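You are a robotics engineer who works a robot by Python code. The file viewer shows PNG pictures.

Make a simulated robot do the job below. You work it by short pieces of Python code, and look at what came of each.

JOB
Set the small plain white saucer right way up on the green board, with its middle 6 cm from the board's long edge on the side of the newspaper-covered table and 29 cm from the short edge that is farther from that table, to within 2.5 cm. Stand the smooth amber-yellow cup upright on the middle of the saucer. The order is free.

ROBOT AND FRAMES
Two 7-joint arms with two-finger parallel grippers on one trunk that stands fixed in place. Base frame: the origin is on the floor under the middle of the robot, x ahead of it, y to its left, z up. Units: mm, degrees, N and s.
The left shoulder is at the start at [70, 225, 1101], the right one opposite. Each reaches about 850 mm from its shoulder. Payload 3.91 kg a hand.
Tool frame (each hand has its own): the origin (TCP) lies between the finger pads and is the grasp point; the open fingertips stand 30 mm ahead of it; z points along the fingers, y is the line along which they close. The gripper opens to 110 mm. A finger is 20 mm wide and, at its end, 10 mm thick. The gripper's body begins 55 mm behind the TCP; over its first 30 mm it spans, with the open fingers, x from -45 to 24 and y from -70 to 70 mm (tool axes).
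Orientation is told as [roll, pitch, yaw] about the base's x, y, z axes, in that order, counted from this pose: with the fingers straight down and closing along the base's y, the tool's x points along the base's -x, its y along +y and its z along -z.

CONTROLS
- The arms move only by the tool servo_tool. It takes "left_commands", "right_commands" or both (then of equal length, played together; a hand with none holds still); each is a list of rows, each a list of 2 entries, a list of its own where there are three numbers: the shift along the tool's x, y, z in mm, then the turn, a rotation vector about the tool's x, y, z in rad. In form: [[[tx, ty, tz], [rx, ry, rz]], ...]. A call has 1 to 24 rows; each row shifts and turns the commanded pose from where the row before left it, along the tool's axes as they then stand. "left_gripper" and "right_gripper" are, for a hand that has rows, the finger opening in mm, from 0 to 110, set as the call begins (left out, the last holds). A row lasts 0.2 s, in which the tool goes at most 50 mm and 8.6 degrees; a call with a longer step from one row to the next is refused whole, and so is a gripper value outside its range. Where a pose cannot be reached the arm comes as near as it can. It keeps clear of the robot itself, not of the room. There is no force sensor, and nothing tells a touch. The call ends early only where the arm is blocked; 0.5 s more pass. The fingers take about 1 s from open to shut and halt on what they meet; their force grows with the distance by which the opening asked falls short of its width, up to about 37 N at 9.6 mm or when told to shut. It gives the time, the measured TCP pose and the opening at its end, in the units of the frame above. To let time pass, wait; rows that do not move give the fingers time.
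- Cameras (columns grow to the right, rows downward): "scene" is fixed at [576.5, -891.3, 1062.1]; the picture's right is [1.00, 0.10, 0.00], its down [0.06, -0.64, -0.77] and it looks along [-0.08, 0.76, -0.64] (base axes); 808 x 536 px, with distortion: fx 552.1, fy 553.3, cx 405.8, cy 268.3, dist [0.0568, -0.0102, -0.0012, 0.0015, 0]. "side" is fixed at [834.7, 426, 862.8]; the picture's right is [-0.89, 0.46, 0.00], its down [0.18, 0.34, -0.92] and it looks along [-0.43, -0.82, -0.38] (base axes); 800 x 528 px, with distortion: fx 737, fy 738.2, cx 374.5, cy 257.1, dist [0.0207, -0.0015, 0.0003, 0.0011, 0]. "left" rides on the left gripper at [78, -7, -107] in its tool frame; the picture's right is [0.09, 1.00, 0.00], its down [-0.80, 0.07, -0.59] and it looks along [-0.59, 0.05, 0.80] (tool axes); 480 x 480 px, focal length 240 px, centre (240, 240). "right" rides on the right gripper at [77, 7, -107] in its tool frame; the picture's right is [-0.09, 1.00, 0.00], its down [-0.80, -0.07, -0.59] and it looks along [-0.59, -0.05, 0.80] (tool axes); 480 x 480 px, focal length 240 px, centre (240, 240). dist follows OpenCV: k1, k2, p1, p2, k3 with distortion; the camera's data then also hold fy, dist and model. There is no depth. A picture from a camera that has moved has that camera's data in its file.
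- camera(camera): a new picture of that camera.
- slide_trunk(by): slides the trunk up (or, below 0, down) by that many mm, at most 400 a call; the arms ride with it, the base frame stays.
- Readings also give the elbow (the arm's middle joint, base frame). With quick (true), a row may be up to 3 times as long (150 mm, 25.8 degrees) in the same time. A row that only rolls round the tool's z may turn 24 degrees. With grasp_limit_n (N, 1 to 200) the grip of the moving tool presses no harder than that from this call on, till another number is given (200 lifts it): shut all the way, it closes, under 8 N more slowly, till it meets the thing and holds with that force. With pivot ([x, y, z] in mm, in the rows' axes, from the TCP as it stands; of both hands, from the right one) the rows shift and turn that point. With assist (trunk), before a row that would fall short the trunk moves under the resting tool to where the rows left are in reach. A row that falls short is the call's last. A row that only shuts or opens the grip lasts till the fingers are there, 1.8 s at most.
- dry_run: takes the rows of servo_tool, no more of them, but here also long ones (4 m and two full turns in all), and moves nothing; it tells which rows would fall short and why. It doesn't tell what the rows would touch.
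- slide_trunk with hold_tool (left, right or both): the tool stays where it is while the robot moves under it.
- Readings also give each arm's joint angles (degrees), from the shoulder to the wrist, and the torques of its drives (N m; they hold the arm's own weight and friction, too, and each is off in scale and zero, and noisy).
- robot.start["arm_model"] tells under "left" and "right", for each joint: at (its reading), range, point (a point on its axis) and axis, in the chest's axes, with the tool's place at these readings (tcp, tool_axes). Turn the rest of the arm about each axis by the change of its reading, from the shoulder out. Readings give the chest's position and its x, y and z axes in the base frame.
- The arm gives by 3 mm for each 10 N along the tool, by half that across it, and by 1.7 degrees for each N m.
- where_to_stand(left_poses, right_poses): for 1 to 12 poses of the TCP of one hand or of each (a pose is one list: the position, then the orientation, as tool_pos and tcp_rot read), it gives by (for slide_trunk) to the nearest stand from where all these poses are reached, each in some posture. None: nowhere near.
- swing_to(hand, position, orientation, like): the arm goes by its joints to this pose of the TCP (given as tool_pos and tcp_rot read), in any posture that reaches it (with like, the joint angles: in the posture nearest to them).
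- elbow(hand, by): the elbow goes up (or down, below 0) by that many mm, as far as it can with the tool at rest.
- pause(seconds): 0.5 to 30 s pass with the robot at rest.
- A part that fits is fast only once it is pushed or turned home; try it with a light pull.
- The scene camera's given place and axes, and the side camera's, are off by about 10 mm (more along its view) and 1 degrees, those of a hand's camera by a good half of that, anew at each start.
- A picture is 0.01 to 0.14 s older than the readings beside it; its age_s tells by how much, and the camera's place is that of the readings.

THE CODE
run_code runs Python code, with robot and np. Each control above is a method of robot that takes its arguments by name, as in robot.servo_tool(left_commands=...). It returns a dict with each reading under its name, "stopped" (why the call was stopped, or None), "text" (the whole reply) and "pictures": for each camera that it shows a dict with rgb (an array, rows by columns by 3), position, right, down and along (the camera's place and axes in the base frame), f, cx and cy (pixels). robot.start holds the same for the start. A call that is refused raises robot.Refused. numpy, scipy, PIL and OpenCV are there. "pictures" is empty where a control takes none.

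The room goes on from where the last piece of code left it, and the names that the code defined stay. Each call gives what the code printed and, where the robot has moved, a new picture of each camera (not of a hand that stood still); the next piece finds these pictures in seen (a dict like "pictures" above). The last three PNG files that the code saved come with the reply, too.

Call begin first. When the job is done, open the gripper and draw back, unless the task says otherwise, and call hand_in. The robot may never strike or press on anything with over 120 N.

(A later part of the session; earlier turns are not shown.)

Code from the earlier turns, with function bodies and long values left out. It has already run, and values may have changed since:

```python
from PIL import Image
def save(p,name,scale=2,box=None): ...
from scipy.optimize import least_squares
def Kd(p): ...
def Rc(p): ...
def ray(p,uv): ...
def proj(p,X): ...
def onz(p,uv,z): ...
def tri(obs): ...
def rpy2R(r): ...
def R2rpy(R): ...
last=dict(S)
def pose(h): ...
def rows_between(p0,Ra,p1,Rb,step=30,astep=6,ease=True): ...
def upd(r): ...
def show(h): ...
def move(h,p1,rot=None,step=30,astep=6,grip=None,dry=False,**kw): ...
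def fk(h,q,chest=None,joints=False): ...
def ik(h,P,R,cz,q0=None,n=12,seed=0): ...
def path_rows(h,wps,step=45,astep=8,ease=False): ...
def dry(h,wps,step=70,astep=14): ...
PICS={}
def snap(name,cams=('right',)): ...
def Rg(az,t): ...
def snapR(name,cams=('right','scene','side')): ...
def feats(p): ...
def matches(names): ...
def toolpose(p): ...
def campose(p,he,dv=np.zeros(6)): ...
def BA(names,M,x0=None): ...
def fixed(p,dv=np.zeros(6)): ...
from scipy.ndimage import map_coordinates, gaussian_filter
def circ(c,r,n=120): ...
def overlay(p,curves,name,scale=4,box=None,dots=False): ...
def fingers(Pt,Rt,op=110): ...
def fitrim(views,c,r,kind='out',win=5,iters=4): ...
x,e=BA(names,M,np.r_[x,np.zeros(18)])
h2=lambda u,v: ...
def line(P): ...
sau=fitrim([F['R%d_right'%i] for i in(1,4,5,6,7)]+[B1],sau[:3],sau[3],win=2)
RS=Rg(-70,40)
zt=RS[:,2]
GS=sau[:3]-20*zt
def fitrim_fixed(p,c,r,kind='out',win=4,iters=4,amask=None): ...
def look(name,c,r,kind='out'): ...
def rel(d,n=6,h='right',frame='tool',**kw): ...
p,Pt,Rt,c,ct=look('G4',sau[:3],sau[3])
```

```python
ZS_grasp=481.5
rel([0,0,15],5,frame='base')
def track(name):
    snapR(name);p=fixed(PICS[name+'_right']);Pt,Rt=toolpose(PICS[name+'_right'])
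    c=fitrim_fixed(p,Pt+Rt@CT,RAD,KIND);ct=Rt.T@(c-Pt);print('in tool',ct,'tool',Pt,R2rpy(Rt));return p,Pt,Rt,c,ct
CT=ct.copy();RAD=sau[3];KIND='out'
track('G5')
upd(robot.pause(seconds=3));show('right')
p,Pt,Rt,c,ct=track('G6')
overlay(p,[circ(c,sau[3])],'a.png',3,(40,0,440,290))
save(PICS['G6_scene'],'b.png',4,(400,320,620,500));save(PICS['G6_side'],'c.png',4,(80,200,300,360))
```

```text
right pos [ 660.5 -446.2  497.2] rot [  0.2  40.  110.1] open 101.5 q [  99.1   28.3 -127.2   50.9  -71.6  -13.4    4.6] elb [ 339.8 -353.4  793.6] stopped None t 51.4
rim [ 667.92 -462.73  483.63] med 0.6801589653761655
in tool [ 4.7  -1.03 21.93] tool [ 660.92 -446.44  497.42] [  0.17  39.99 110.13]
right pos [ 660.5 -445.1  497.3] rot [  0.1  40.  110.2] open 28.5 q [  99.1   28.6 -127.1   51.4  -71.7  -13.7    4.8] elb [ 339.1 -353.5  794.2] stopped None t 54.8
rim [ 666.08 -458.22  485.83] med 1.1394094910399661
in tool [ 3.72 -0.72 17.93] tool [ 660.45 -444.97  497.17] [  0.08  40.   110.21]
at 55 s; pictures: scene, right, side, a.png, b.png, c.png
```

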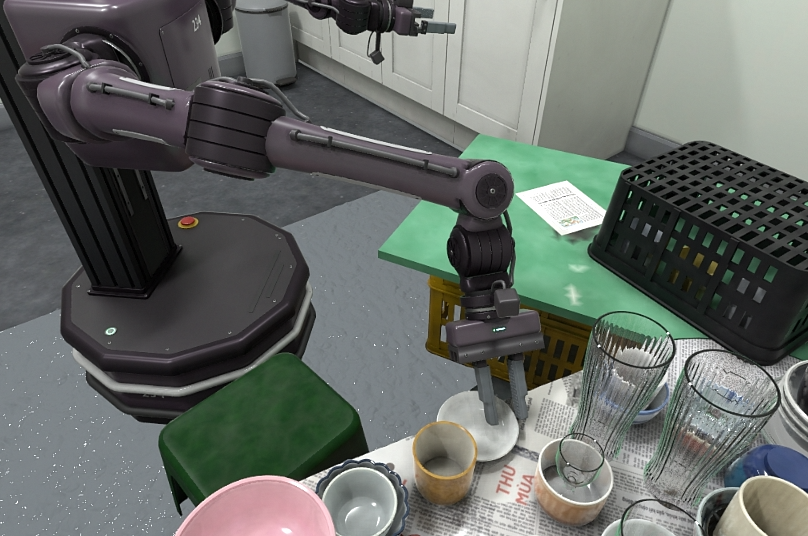

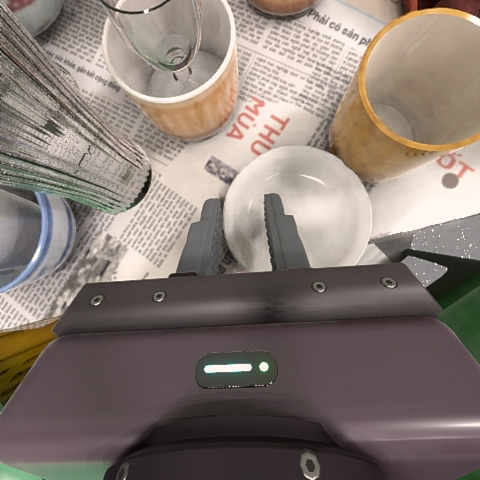

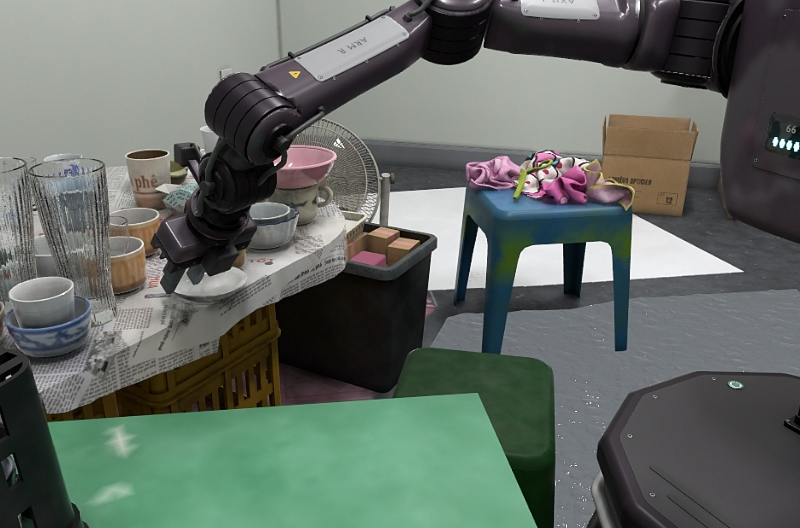

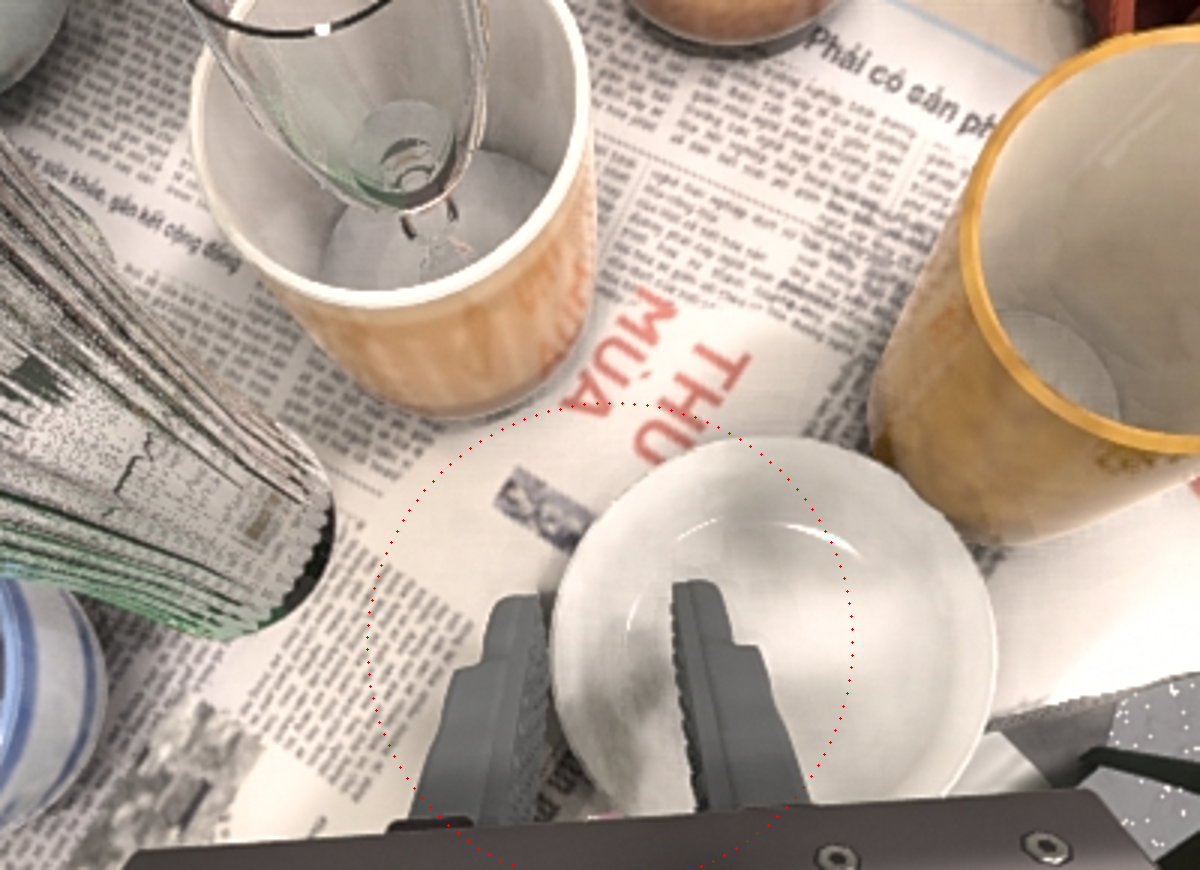

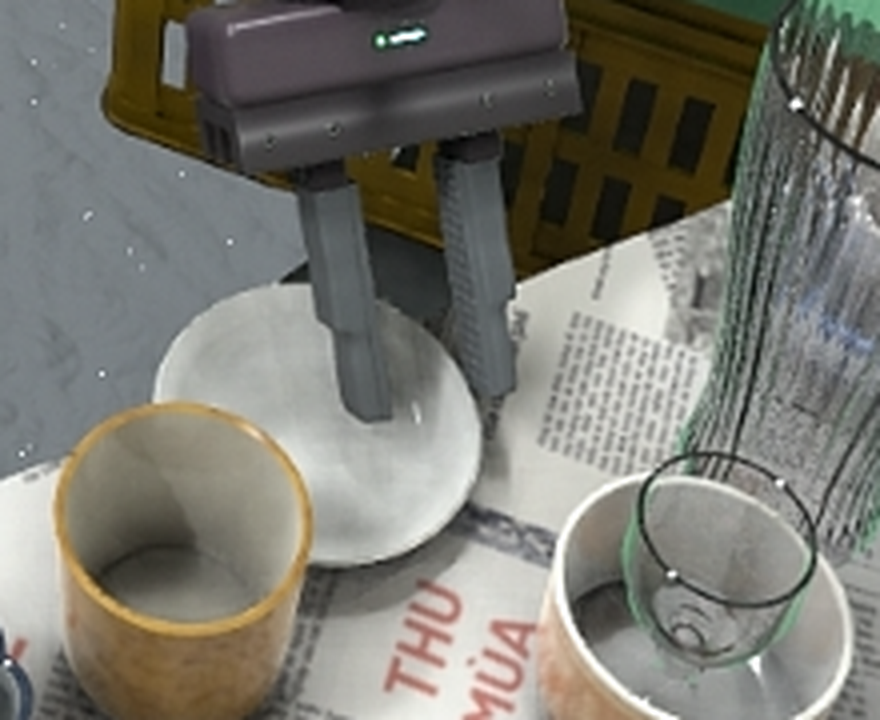

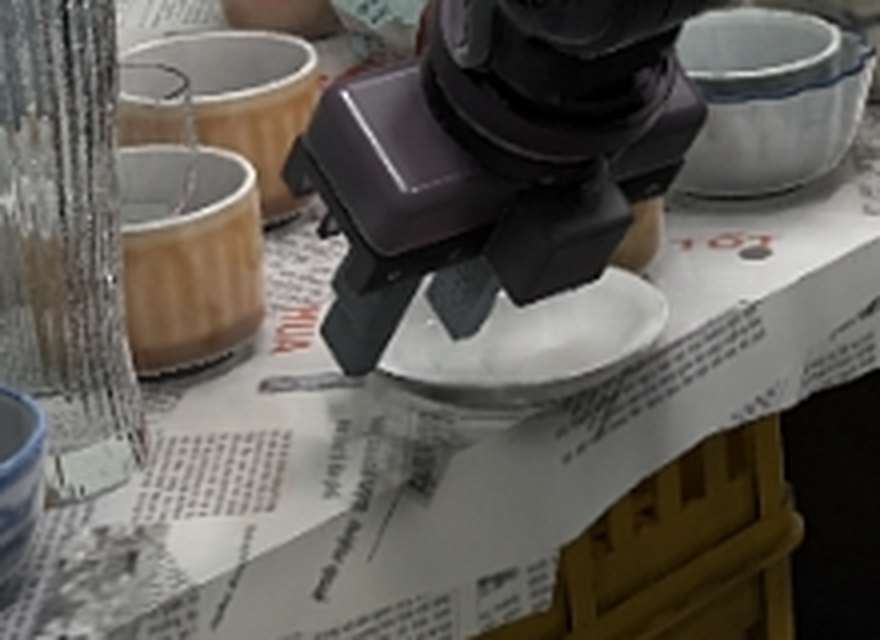

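```python
rel([0,0,30],5,frame='base',right_gripper=34)
snapR('H1')
a=np.hstack([np.array(Image.fromarray(PICS[n+'_right']['rgb']).crop((130,100,370,290)).resize((720,570),Image.BICUBIC)) for n in('G4','G5')])
b=np.hstack([np.array(Image.fromarray(PICS[n+'_scene']['rgb']).crop((430,350,574,470)).resize((720,600),Image.BICUBIC)) for n in('G4','G5')])
c_=np.hstack([np.array(Image.fromarray(PICS[n+'_side']['rgb']).crop((115,240,235,330)).resize((720,540),Image.BICUBIC)) for n in('G4','G5')])
Image.fromarray(a).save('a.png');Image.fromarray(b).save('b.png');Image.fromarray(c_).save('c.png')
```

```text
right pos [ 659.8 -444.9  526.7] rot [  0.2  40.1 110.2] open 34.7 q [ 102.3   29.3 -126.2   52.7  -74.6  -13.5    3.8] elb [ 333.3 -359.9  810. ] stopped None t 57.3
at 57 s; pictures: scene, right, side, a.png, b.png, c.png
```

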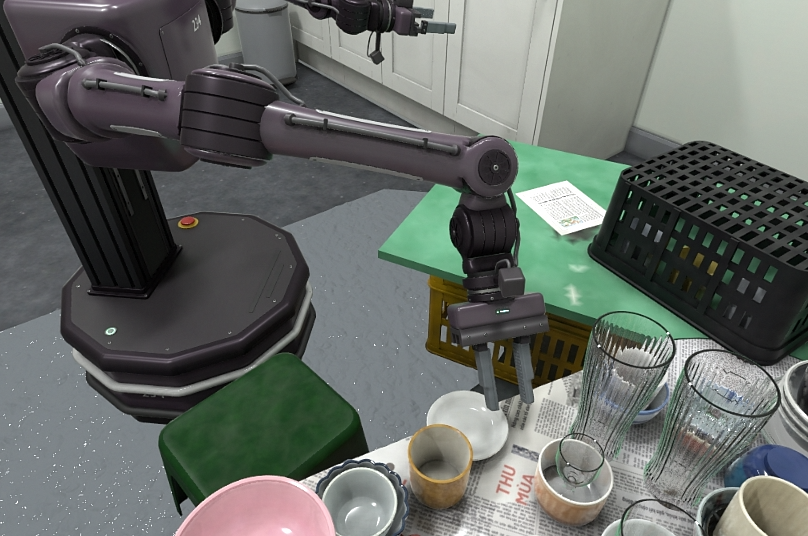

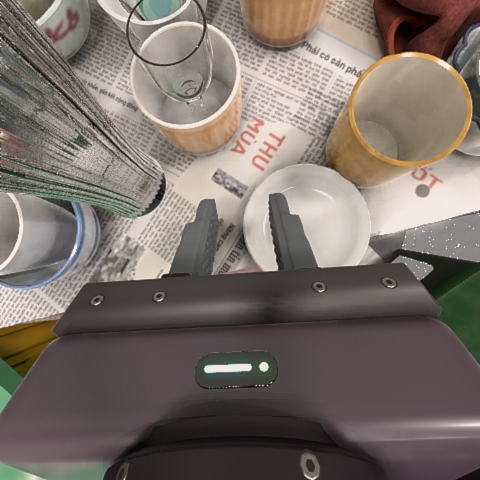

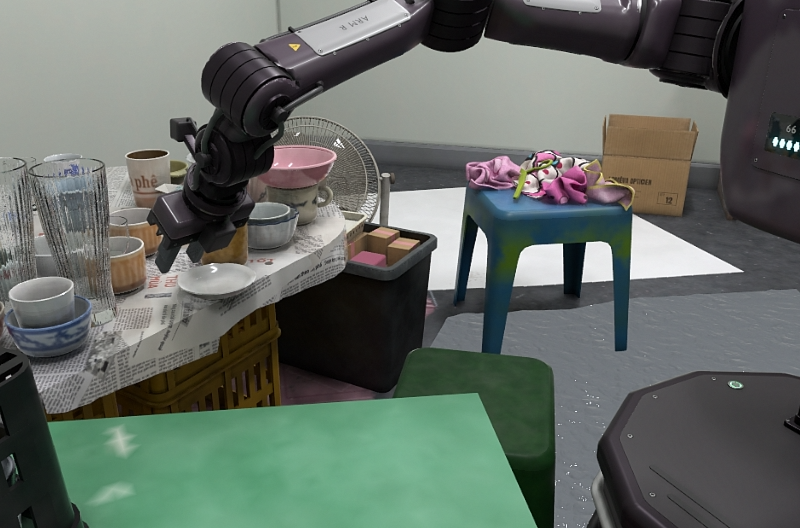

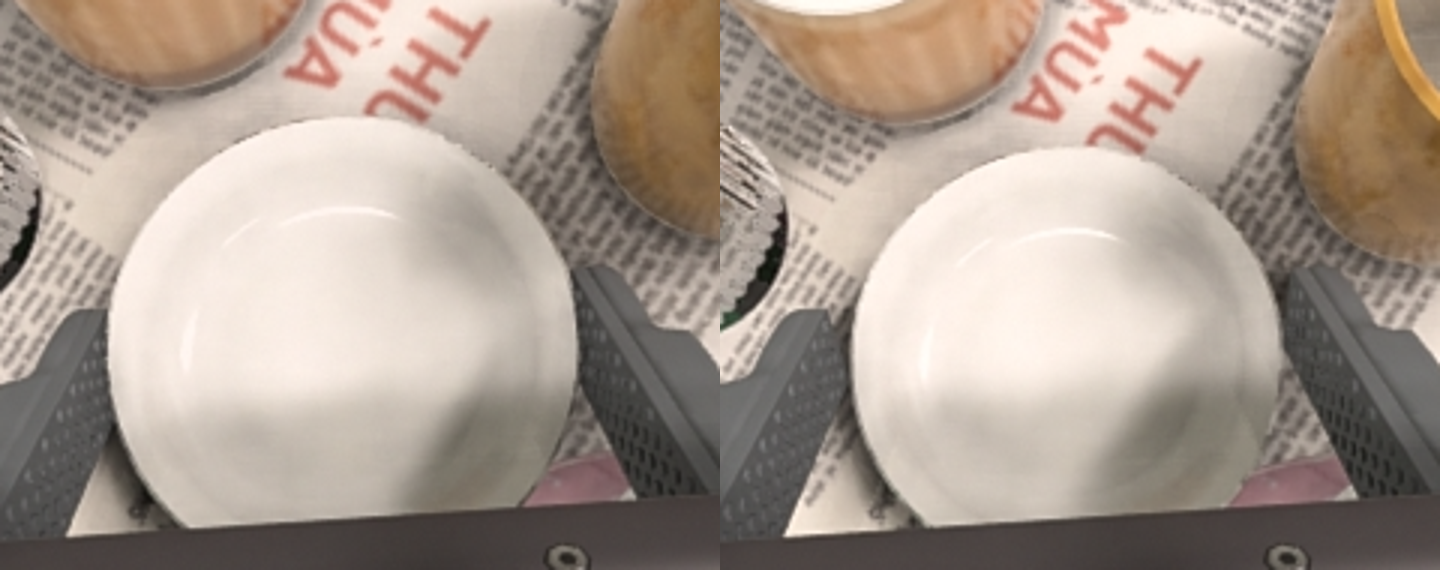

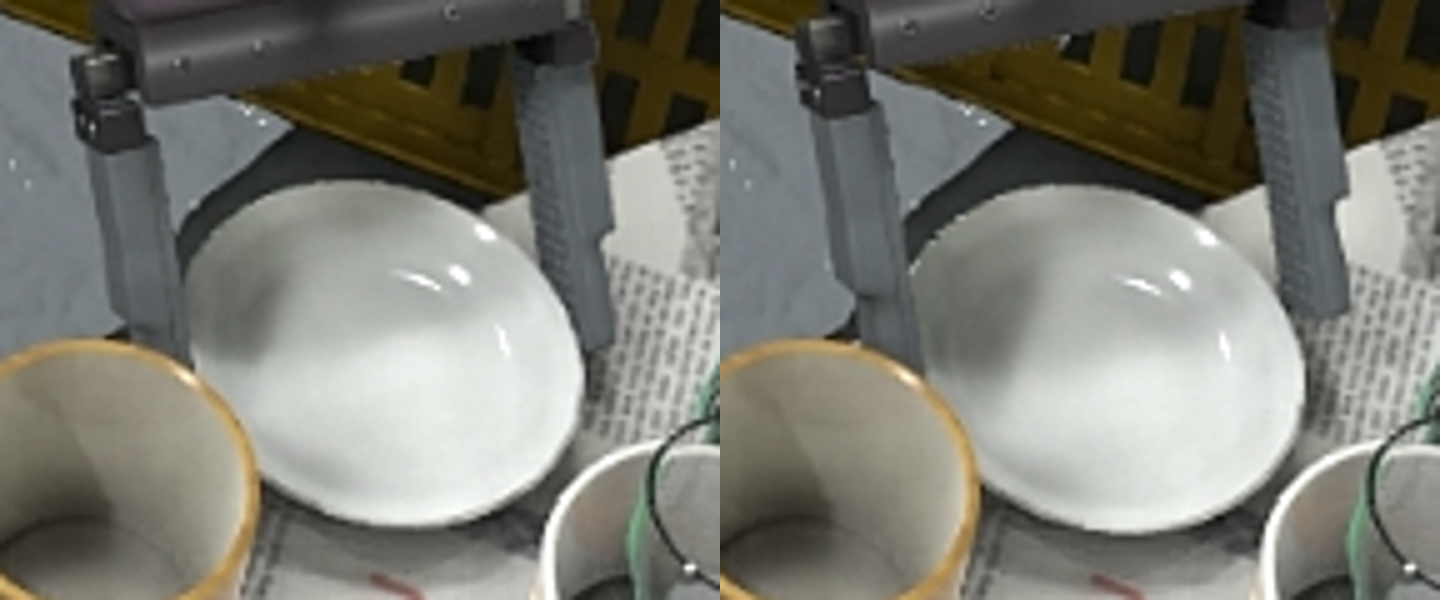

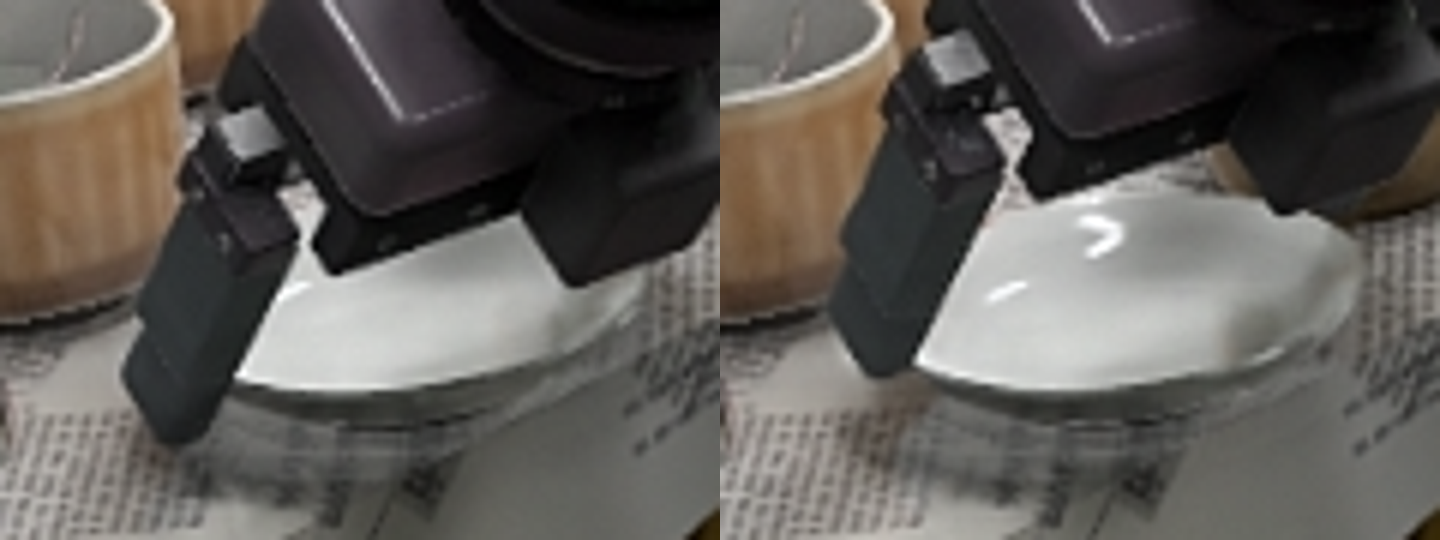

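```python
move('right',[625,-425,575],Rg(-70,40),step=20,grasp_limit_n=200)
r=upd(robot.servo_tool(right_commands=[[[0,0,0],[0,0,0]]]*5,right_gripper=110));show('right')
snapR('H2')
move('right',[585,-440,575],Rg(-60,35),step=20)
snapR('H3')
save(PICS['H2_right'],'a.png',3,(40,0,440,290));save(PICS['H3_right'],'b.png',3,(40,0,440,290))
```

```text
right pos [ 624.2 -425.7  576.6] rot [  0.2  40.1 110.3] open 34.7 q [ 110.4   35.  -123.5   67.8  -83.4  -16.2   10.1] elb [ 311.5 -383.5  839.3] stopped None t 58.9
right pos [ 625.  -425.6  576.5] rot [  0.   40.3 110.1] open 109.4 q [ 110.3   35.  -123.4   67.7  -83.3  -16.4   10.2] elb [ 311.5 -383.5  839.3] stopped None t 61.3
right pos [ 585.9 -440.6  573.7] rot [ -0.4  35.  119.7] open 109.4 q [ 117.7   49.  -125.    84.3  -79.1  -15.9    1.9] elb [ 262.1 -442.1  845. ] stopped None t 62.6
at 63 s; pictures: scene, right, side, a.png, b.png
```

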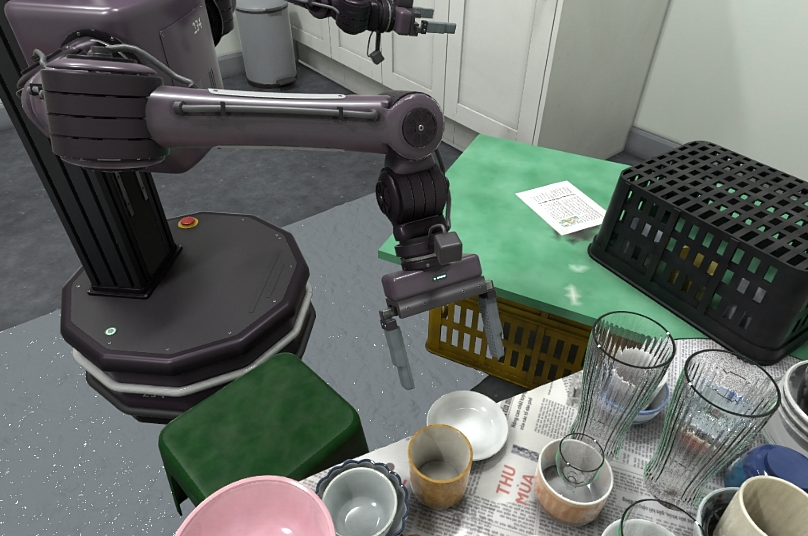

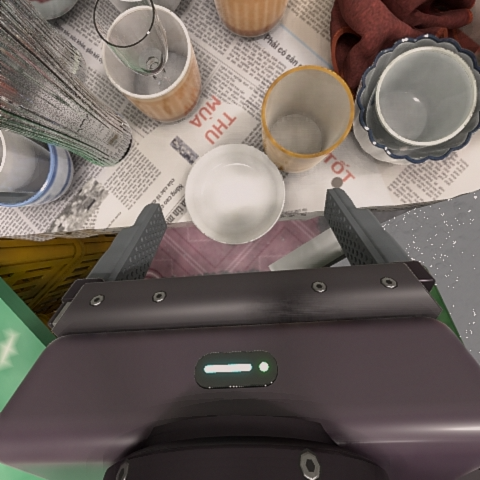

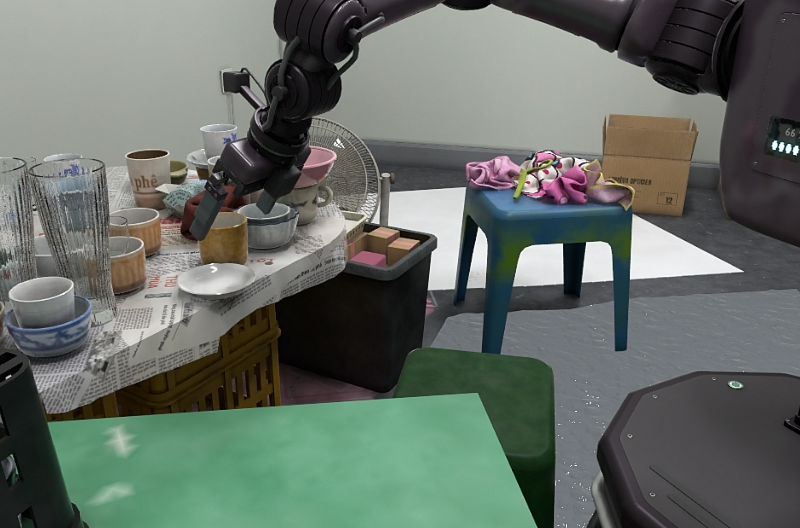

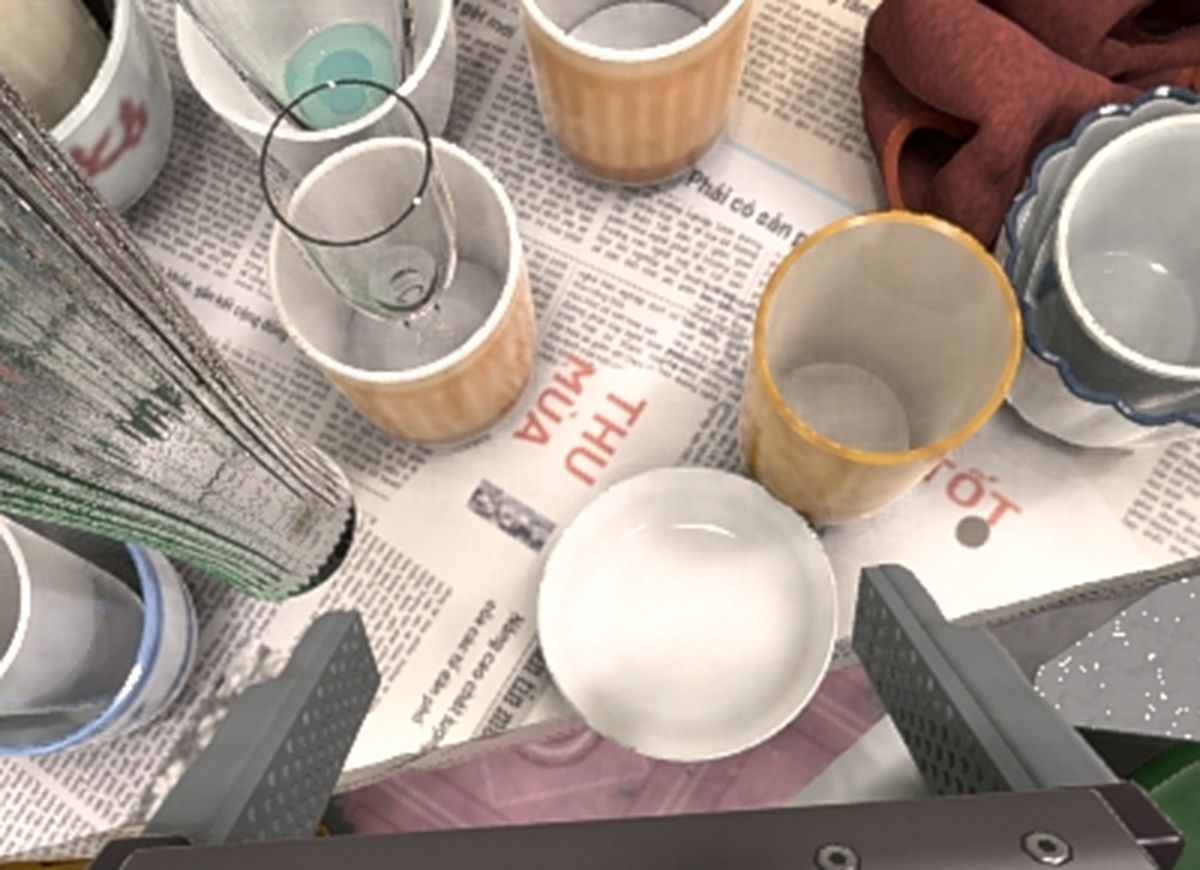

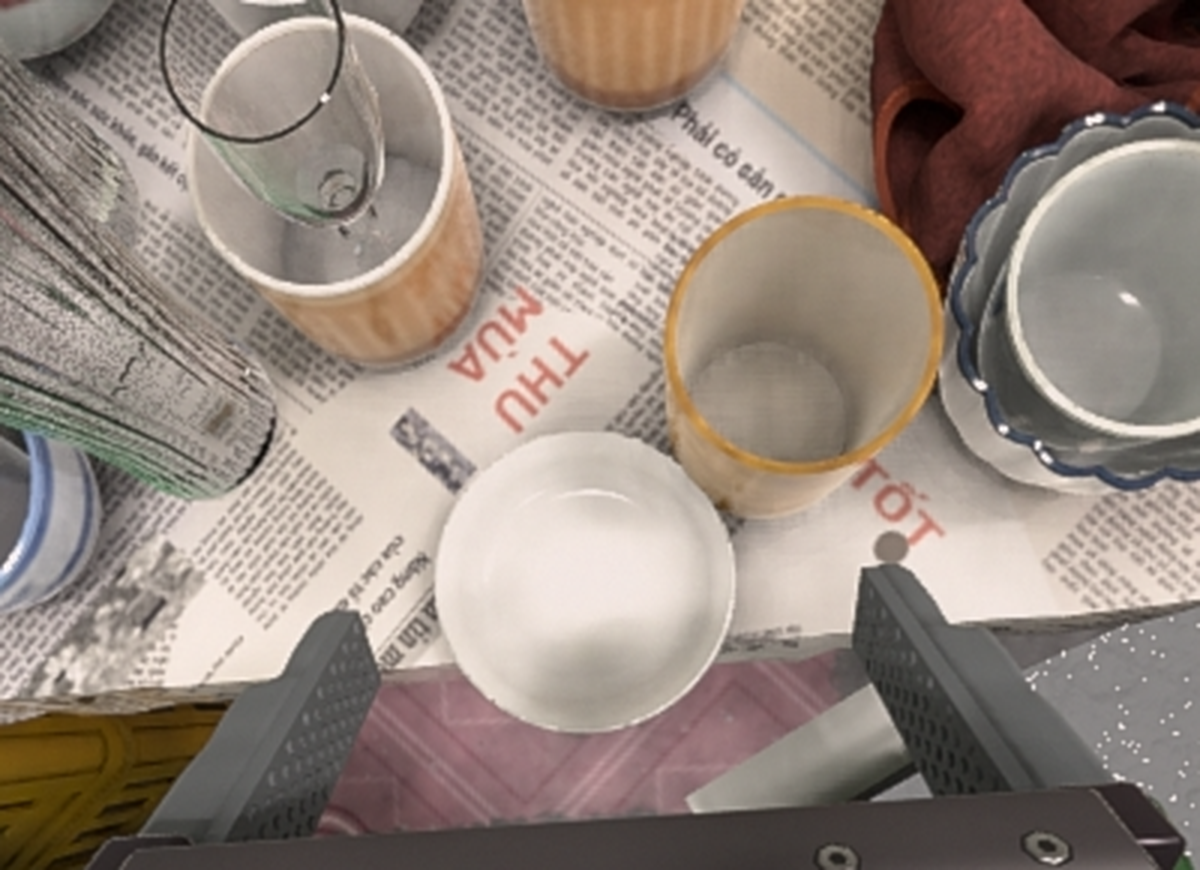

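```python
names=['R%d_right'%i for i in range(8)]+['B1_right','B2_right','B3_right']+[n+'_right' for n in('G1','G2','G3','G4','G5','H2','H3')]
import io,contextlib
with contextlib.redirect_stdout(io.StringIO()): M=matches(names)
print(len(M))
rs=np.random.RandomState(0)
x,e=BA(names,M,np.r_[x,np.zeros(6*7)]);HE=x[:6]
F={n:fixed(PICS[n],x[6+6*i:12+6*i]) for i,n in enumerate(names)}
sau0=fitrim([F['R%d_right'%i] for i in(1,4,5,6,7)]+[F['B1_right'],F['G1_right'],F['G2_right']],sau[:3],sau[3],win=2)
for n in('G1','G2','G3','G4','G5'):
    print(n,end=' ');fitrim_fixed(F[n+'_right'],sau0[:3],sau0[3],win=4)
c0=tri([(F['H2_right'],(40+688/3,613/3)),(F['H3_right'],(40+586/3,581/3))]);print(c0)
sau=fitrim([F['H2_right'],F['H3_right']],[*c0[0][:2],467],51,win=3)
c1=tri([(F['H2_right'],(40+888/3,337/3)),(F['H3_right'],(40+806/3,335/3))]);print(c1)
cup=fitrim([F['H2_right'],F['H3_right']],[*c1[0][:2],519],34.4,kind='ridge',win=4)
for n in('H2','H3'):
    fitrim_fixed(F[n+'_right'],sau[:3],sau0[3]);fitrim_fixed(F[n+'_right'],cup[:3],34.45,'ridge')
pts=np.array([tri([(F[names[m[0]]],m[2]),(F[names[m[1]]],m[3])])[0] for m,ee in zip(M,e) if abs(ee)<0.5 and np.linalg.norm(F[names[m[0]]]['position']-F[names[m[1]]]['position'])>80])
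sel=pts[(pts[:,1]<-400)&(pts[:,2]>440)&(pts[:,2]<460)];print('table',np.percentile(sel[:,2],[10,50,90]))
sel=pts[(pts[:,1]>-250)&(pts[:,2]>440)&(pts[:,2]<460)];print('board',np.percentile(sel[:,2],[10,50,90]))
overlay(F['H3_right'],[circ(sau[:3],sau[3]),circ(cup[:3],cup[3])],'a.png',4,(140,40,400,270))
```

```text
25605
med err 0.056137119967428914 inl 0.9764499121265378
he [3.44, -0.53, -8.51, -0.14, -0.44, 0.11] sd [0.53, 0.48, 0.89, 0.05, 0.06, 0.11]
fit [ 664.36 -457.7   467.81   51.44] med 0.19491079629917032
G1 rim [ 664.39 -457.75  467.66] med 0.10808328499672887
G2 rim [ 664.54 -457.79  467.34] med 0.29839700131880115
G3 rim [ 664.94 -458.15  466.46] med 0.3053331171243917
G4 rim [ 665.54 -458.31  466.14] med 0.30023473377200927
G5 rim [ 665.58 -459.03  466.91] med 0.2921776802601038
(array([ 615.82, -471.19,  463.07]), array([0.51, 0.51]))
fit [ 616.71 -470.26  467.64   51.46] med 0.19756265211674626
(array([ 583.36, -548.82,  516.9 ]), array([0.29, 0.29]))
fit [ 584.71 -547.23  519.39   34.52] med 0.1003643735844686
rim [ 616.73 -470.2   467.88] med 0.1875290365516154
rim [ 584.76 -546.94  519.8 ] med 0.1007696250494314
rim [ 616.73 -470.25  467.54] med 0.1986519393895974
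rim [ 584.72 -547.07  519.73] med 0.09903398412565556
table [448.76 449.47 450.22]
board [448.44 449.73 450.59]
at 63 s; pictures: a.png
```

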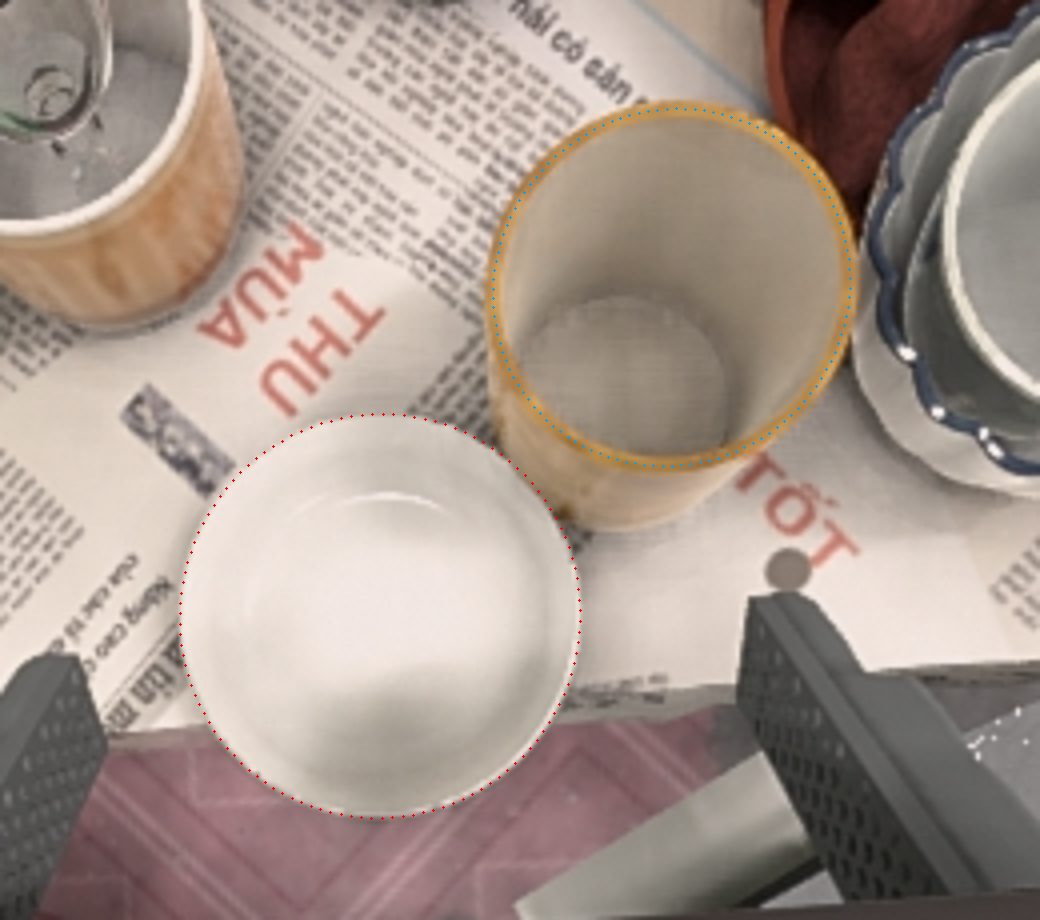

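```python
RS=Rg(-70,40); zt=RS[:,2]
sau=np.array([616.7,-470.25,467.3,51.2])
GS=sau[:3]-19*zt; print(GS)
pre=GS-65*zt+[0,0,10]
dry('right',[(pre,RS),(GS,RS),(GS+[0,0,40],RS)])
move('right',pre,RS,step=20)
move('right',GS-28*zt+[0,0,2],RS,step=12)
p,Pt,Rt,c,ct=look('J1',sau[:3],sau[3])
overlay(p,[circ(c,sau[3])]+fingers(GS,RS),'a.png',3,(40,0,440,290))
```

```text
[ 612.52 -458.77  481.85]
4 every row is in reach
right pos [ 596.9 -418.4  542.2] rot [  0.2  39.5 110.1] open 109.4 q [ 110.1   38.2 -125.3   76.4  -82.8  -17.6   16.4] elb [ 303.3 -396.3  834.6] stopped None t 63.9
right pos [ 606.4 -442.3  503.6] rot [  0.   40.1 110. ] open 109.4 q [ 105.5   38.5 -126.8   71.8  -76.6  -19.5   13.3] elb [ 307.1 -398.8  816.5] stopped None t 65.4
rim [ 616.97 -469.77  468.28] med 0.29567782832326567
in tool [-0.94  0.2  45.69] tool [ 607.33 -442.73  503.83] [  0.    40.1  110.03]
at 65 s; pictures: scene, right, side, a.png
```

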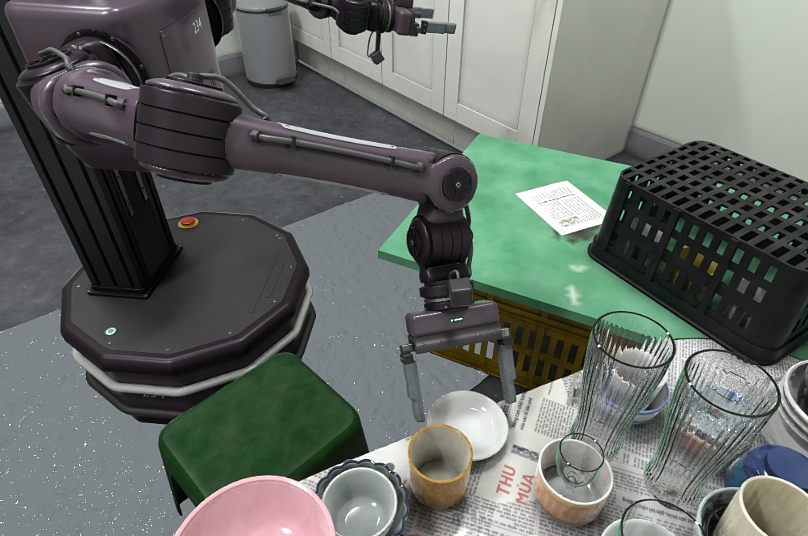

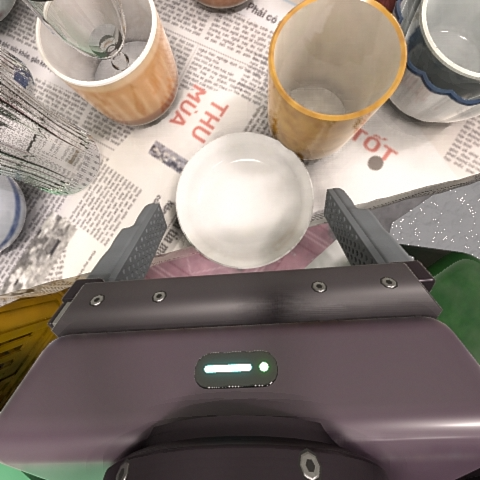

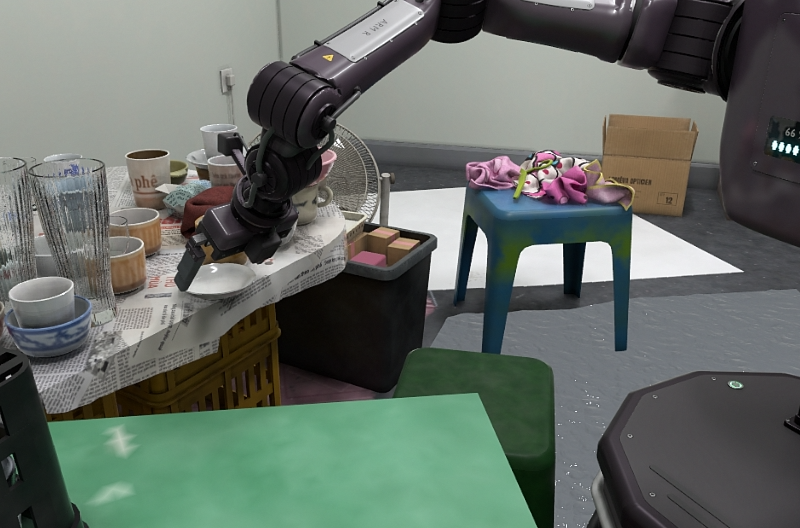

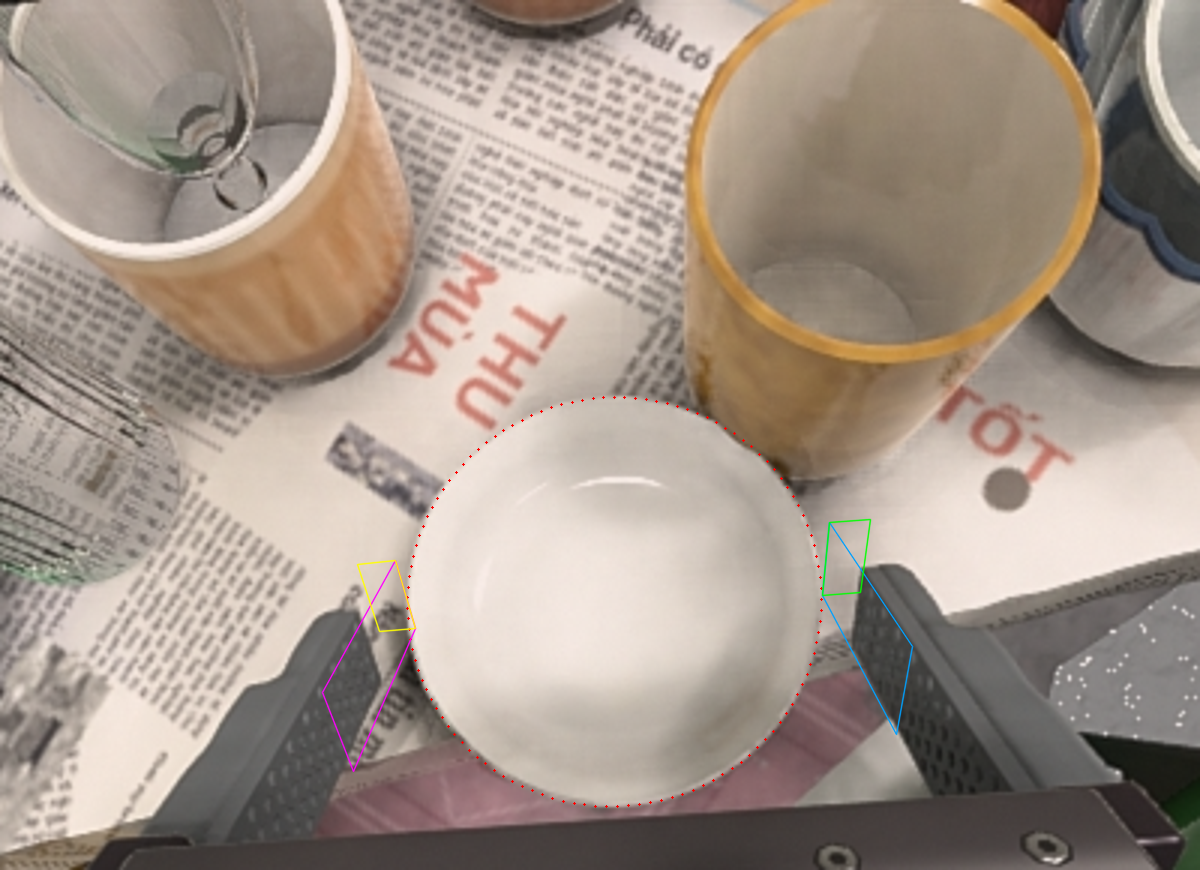

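```python
rel([-0.8,0.2,28.0],8)
p,Pt,Rt,c,ct=look('J2',sau[:3],sau[3])
print(last['right_joint torques'])
if abs(ct[1])<2.5 and 15<ct[2]<23 and abs(ct[0])<3:
    r=upd(robot.servo_tool(right_commands=[[[0,0,0],[0,0,0]]]*5,right_gripper=93));show('right')
    for i in range(3):
        upd(robot.pause(seconds=0.5));print(last['right_opening'],last['right_joint torques'])
    p,Pt,Rt,c,ct=look('J3',sau[:3],sau[3])
overlay(p,[circ(c,sau[3])]+fingers(Pt,Rt,last['right_opening']),'a.png',3,(40,0,440,290))
save(seen['scene'] if False else robot.camera(camera='scene')['pictures']['scene'],'b.png',5,(380,340,560,500));save(robot.camera(camera='side')['pictures']['side'],'c.png',5,(130,210,310,340))
```

```text
right pos [ 612.6 -459.3  482.7] rot [  0.   40.1 110. ] open 109.4 q [ 102.5   38.4 -127.6   67.8  -72.6  -19.6   10.4] elb [ 311.4 -401.1  800.7] stopped None t 67.4
rim [ 616.93 -470.19  466.91] med 0.3473410290072785
in tool [-1.27  0.22 18.99] tool [ 613.28 -459.55  482.27] [ -0.02  40.05 110.02]
[18.5, -1.38, 5.69, -1.83, -0.22, -0.73, -0.03]
right pos [ 613.1 -459.3  483.2] rot [  0.1  40.1 110.1] open 100.7 q [ 102.5   38.3 -127.6   67.6  -72.6  -19.4   10.3] elb [ 311.4 -401.1  800.7] stopped None t 69.0
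100.7 [18.27, -2.06, 5.85, -1.44, -0.19, -0.71, 0.03]
100.7 [18.38, -1.66, 5.76, -1.66, -0.18, -0.74, 0.0]
100.7 [18.45, -2.12, 5.64, -1.65, -0.16, -0.74, 0.0]
rim [ 617.91 -470.27  467.07] med 0.3779876020101669
in tool [-1.76 -0.58 19.44] tool [ 613.58 -459.97  483.07] [  0.17  40.08 110.11]
at 71 s; pictures: scene, right, side, a.png, b.png, c.png
```

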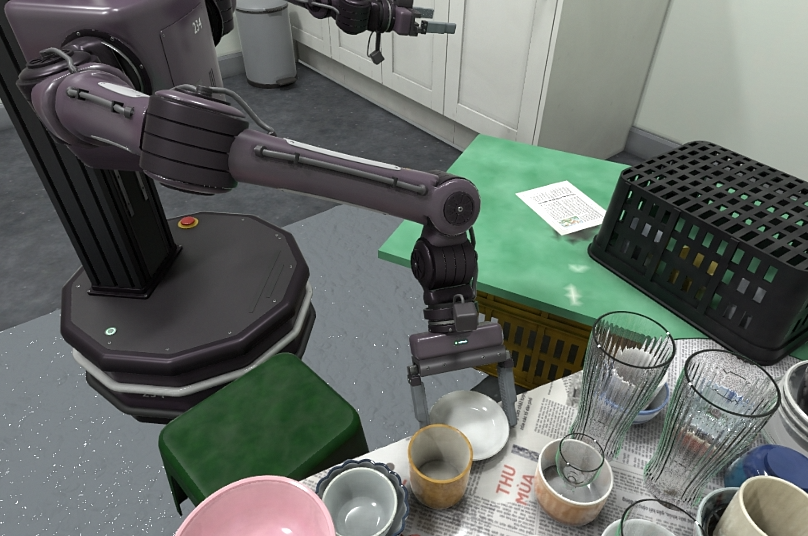

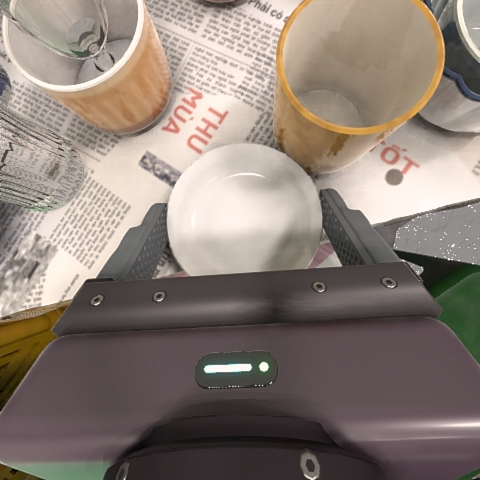

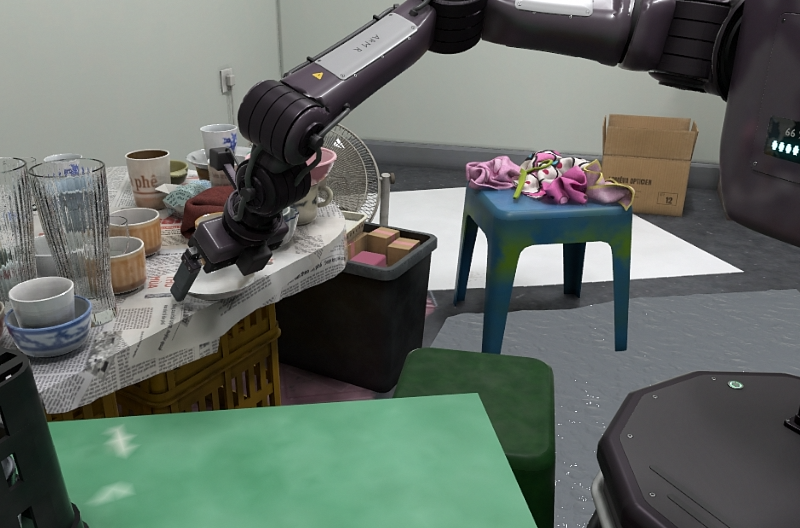

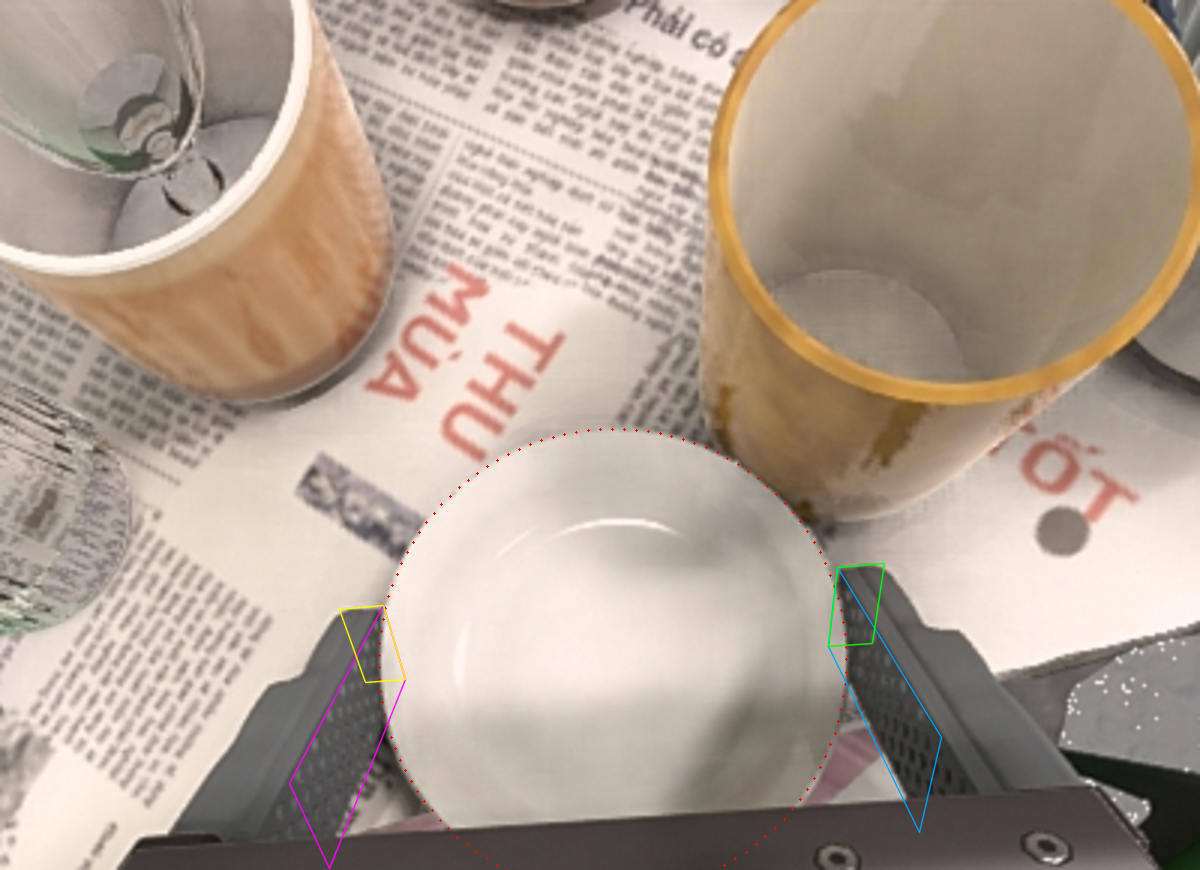

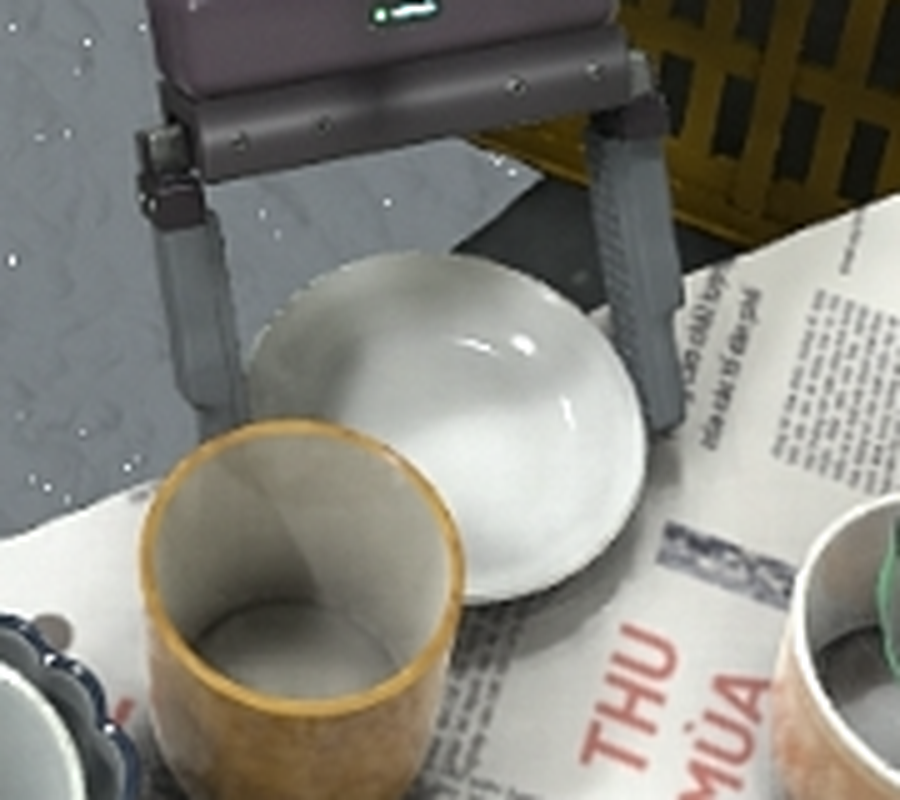

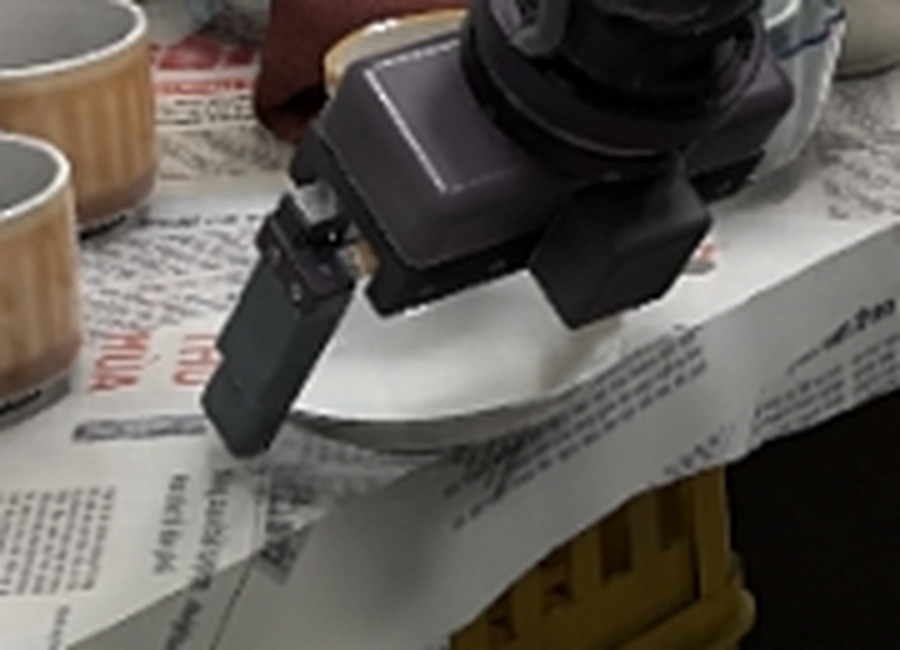

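```python
CT=ct.copy();RAD=sau[3];KIND='out'
rel([20,1,4],6,frame='base')
p,Pt,Rt,c,ct=track('J4')
upd(robot.pause(seconds=1));print(last['right_opening'],last['right_joint torques'])
p,Pt,Rt,c,ct=track('J5')
def strip(ns,cam,box,sc,name):
    Image.fromarray(np.hstack([np.array(Image.fromarray(PICS[n+'_'+cam]['rgb']).crop(box).resize((int((box[2]-box[0])*sc),int((box[3]-box[1])*sc)),Image.BICUBIC)) for n in ns])).save(name)
strip(['J3','J5'],'right',(130,100,370,290),3,'a.png');strip(['J3','J5'],'side',(140,240,270,330),5.5,'b.png')
```

```text
right pos [ 634.  -457.9  487.5] rot [  0.   40.1 110.1] open 100.7 q [ 101.1   34.9 -127.    61.1  -72.   -17.3    7.6] elb [ 324.2 -383.9  796.7] stopped None t 72.0
rim [ 638.22 -468.86  470.44] med 0.2966012701901982
in tool [-1.82 -0.52 19.89] tool [ 633.82 -458.31  486.83] [  0.03  40.08 110.07]
100.7 [19.81, -1.45, 5.32, -2.31, -0.23, -1.01, 0.01]
rim [ 638.09 -469.11  470.31] med 0.20807659673685527
in tool [-1.82 -0.53 19.93] tool [ 633.68 -458.54  486.73] [  0.03  40.1  110.07]
at 73 s; pictures: scene, right, side, a.png, b.png
```

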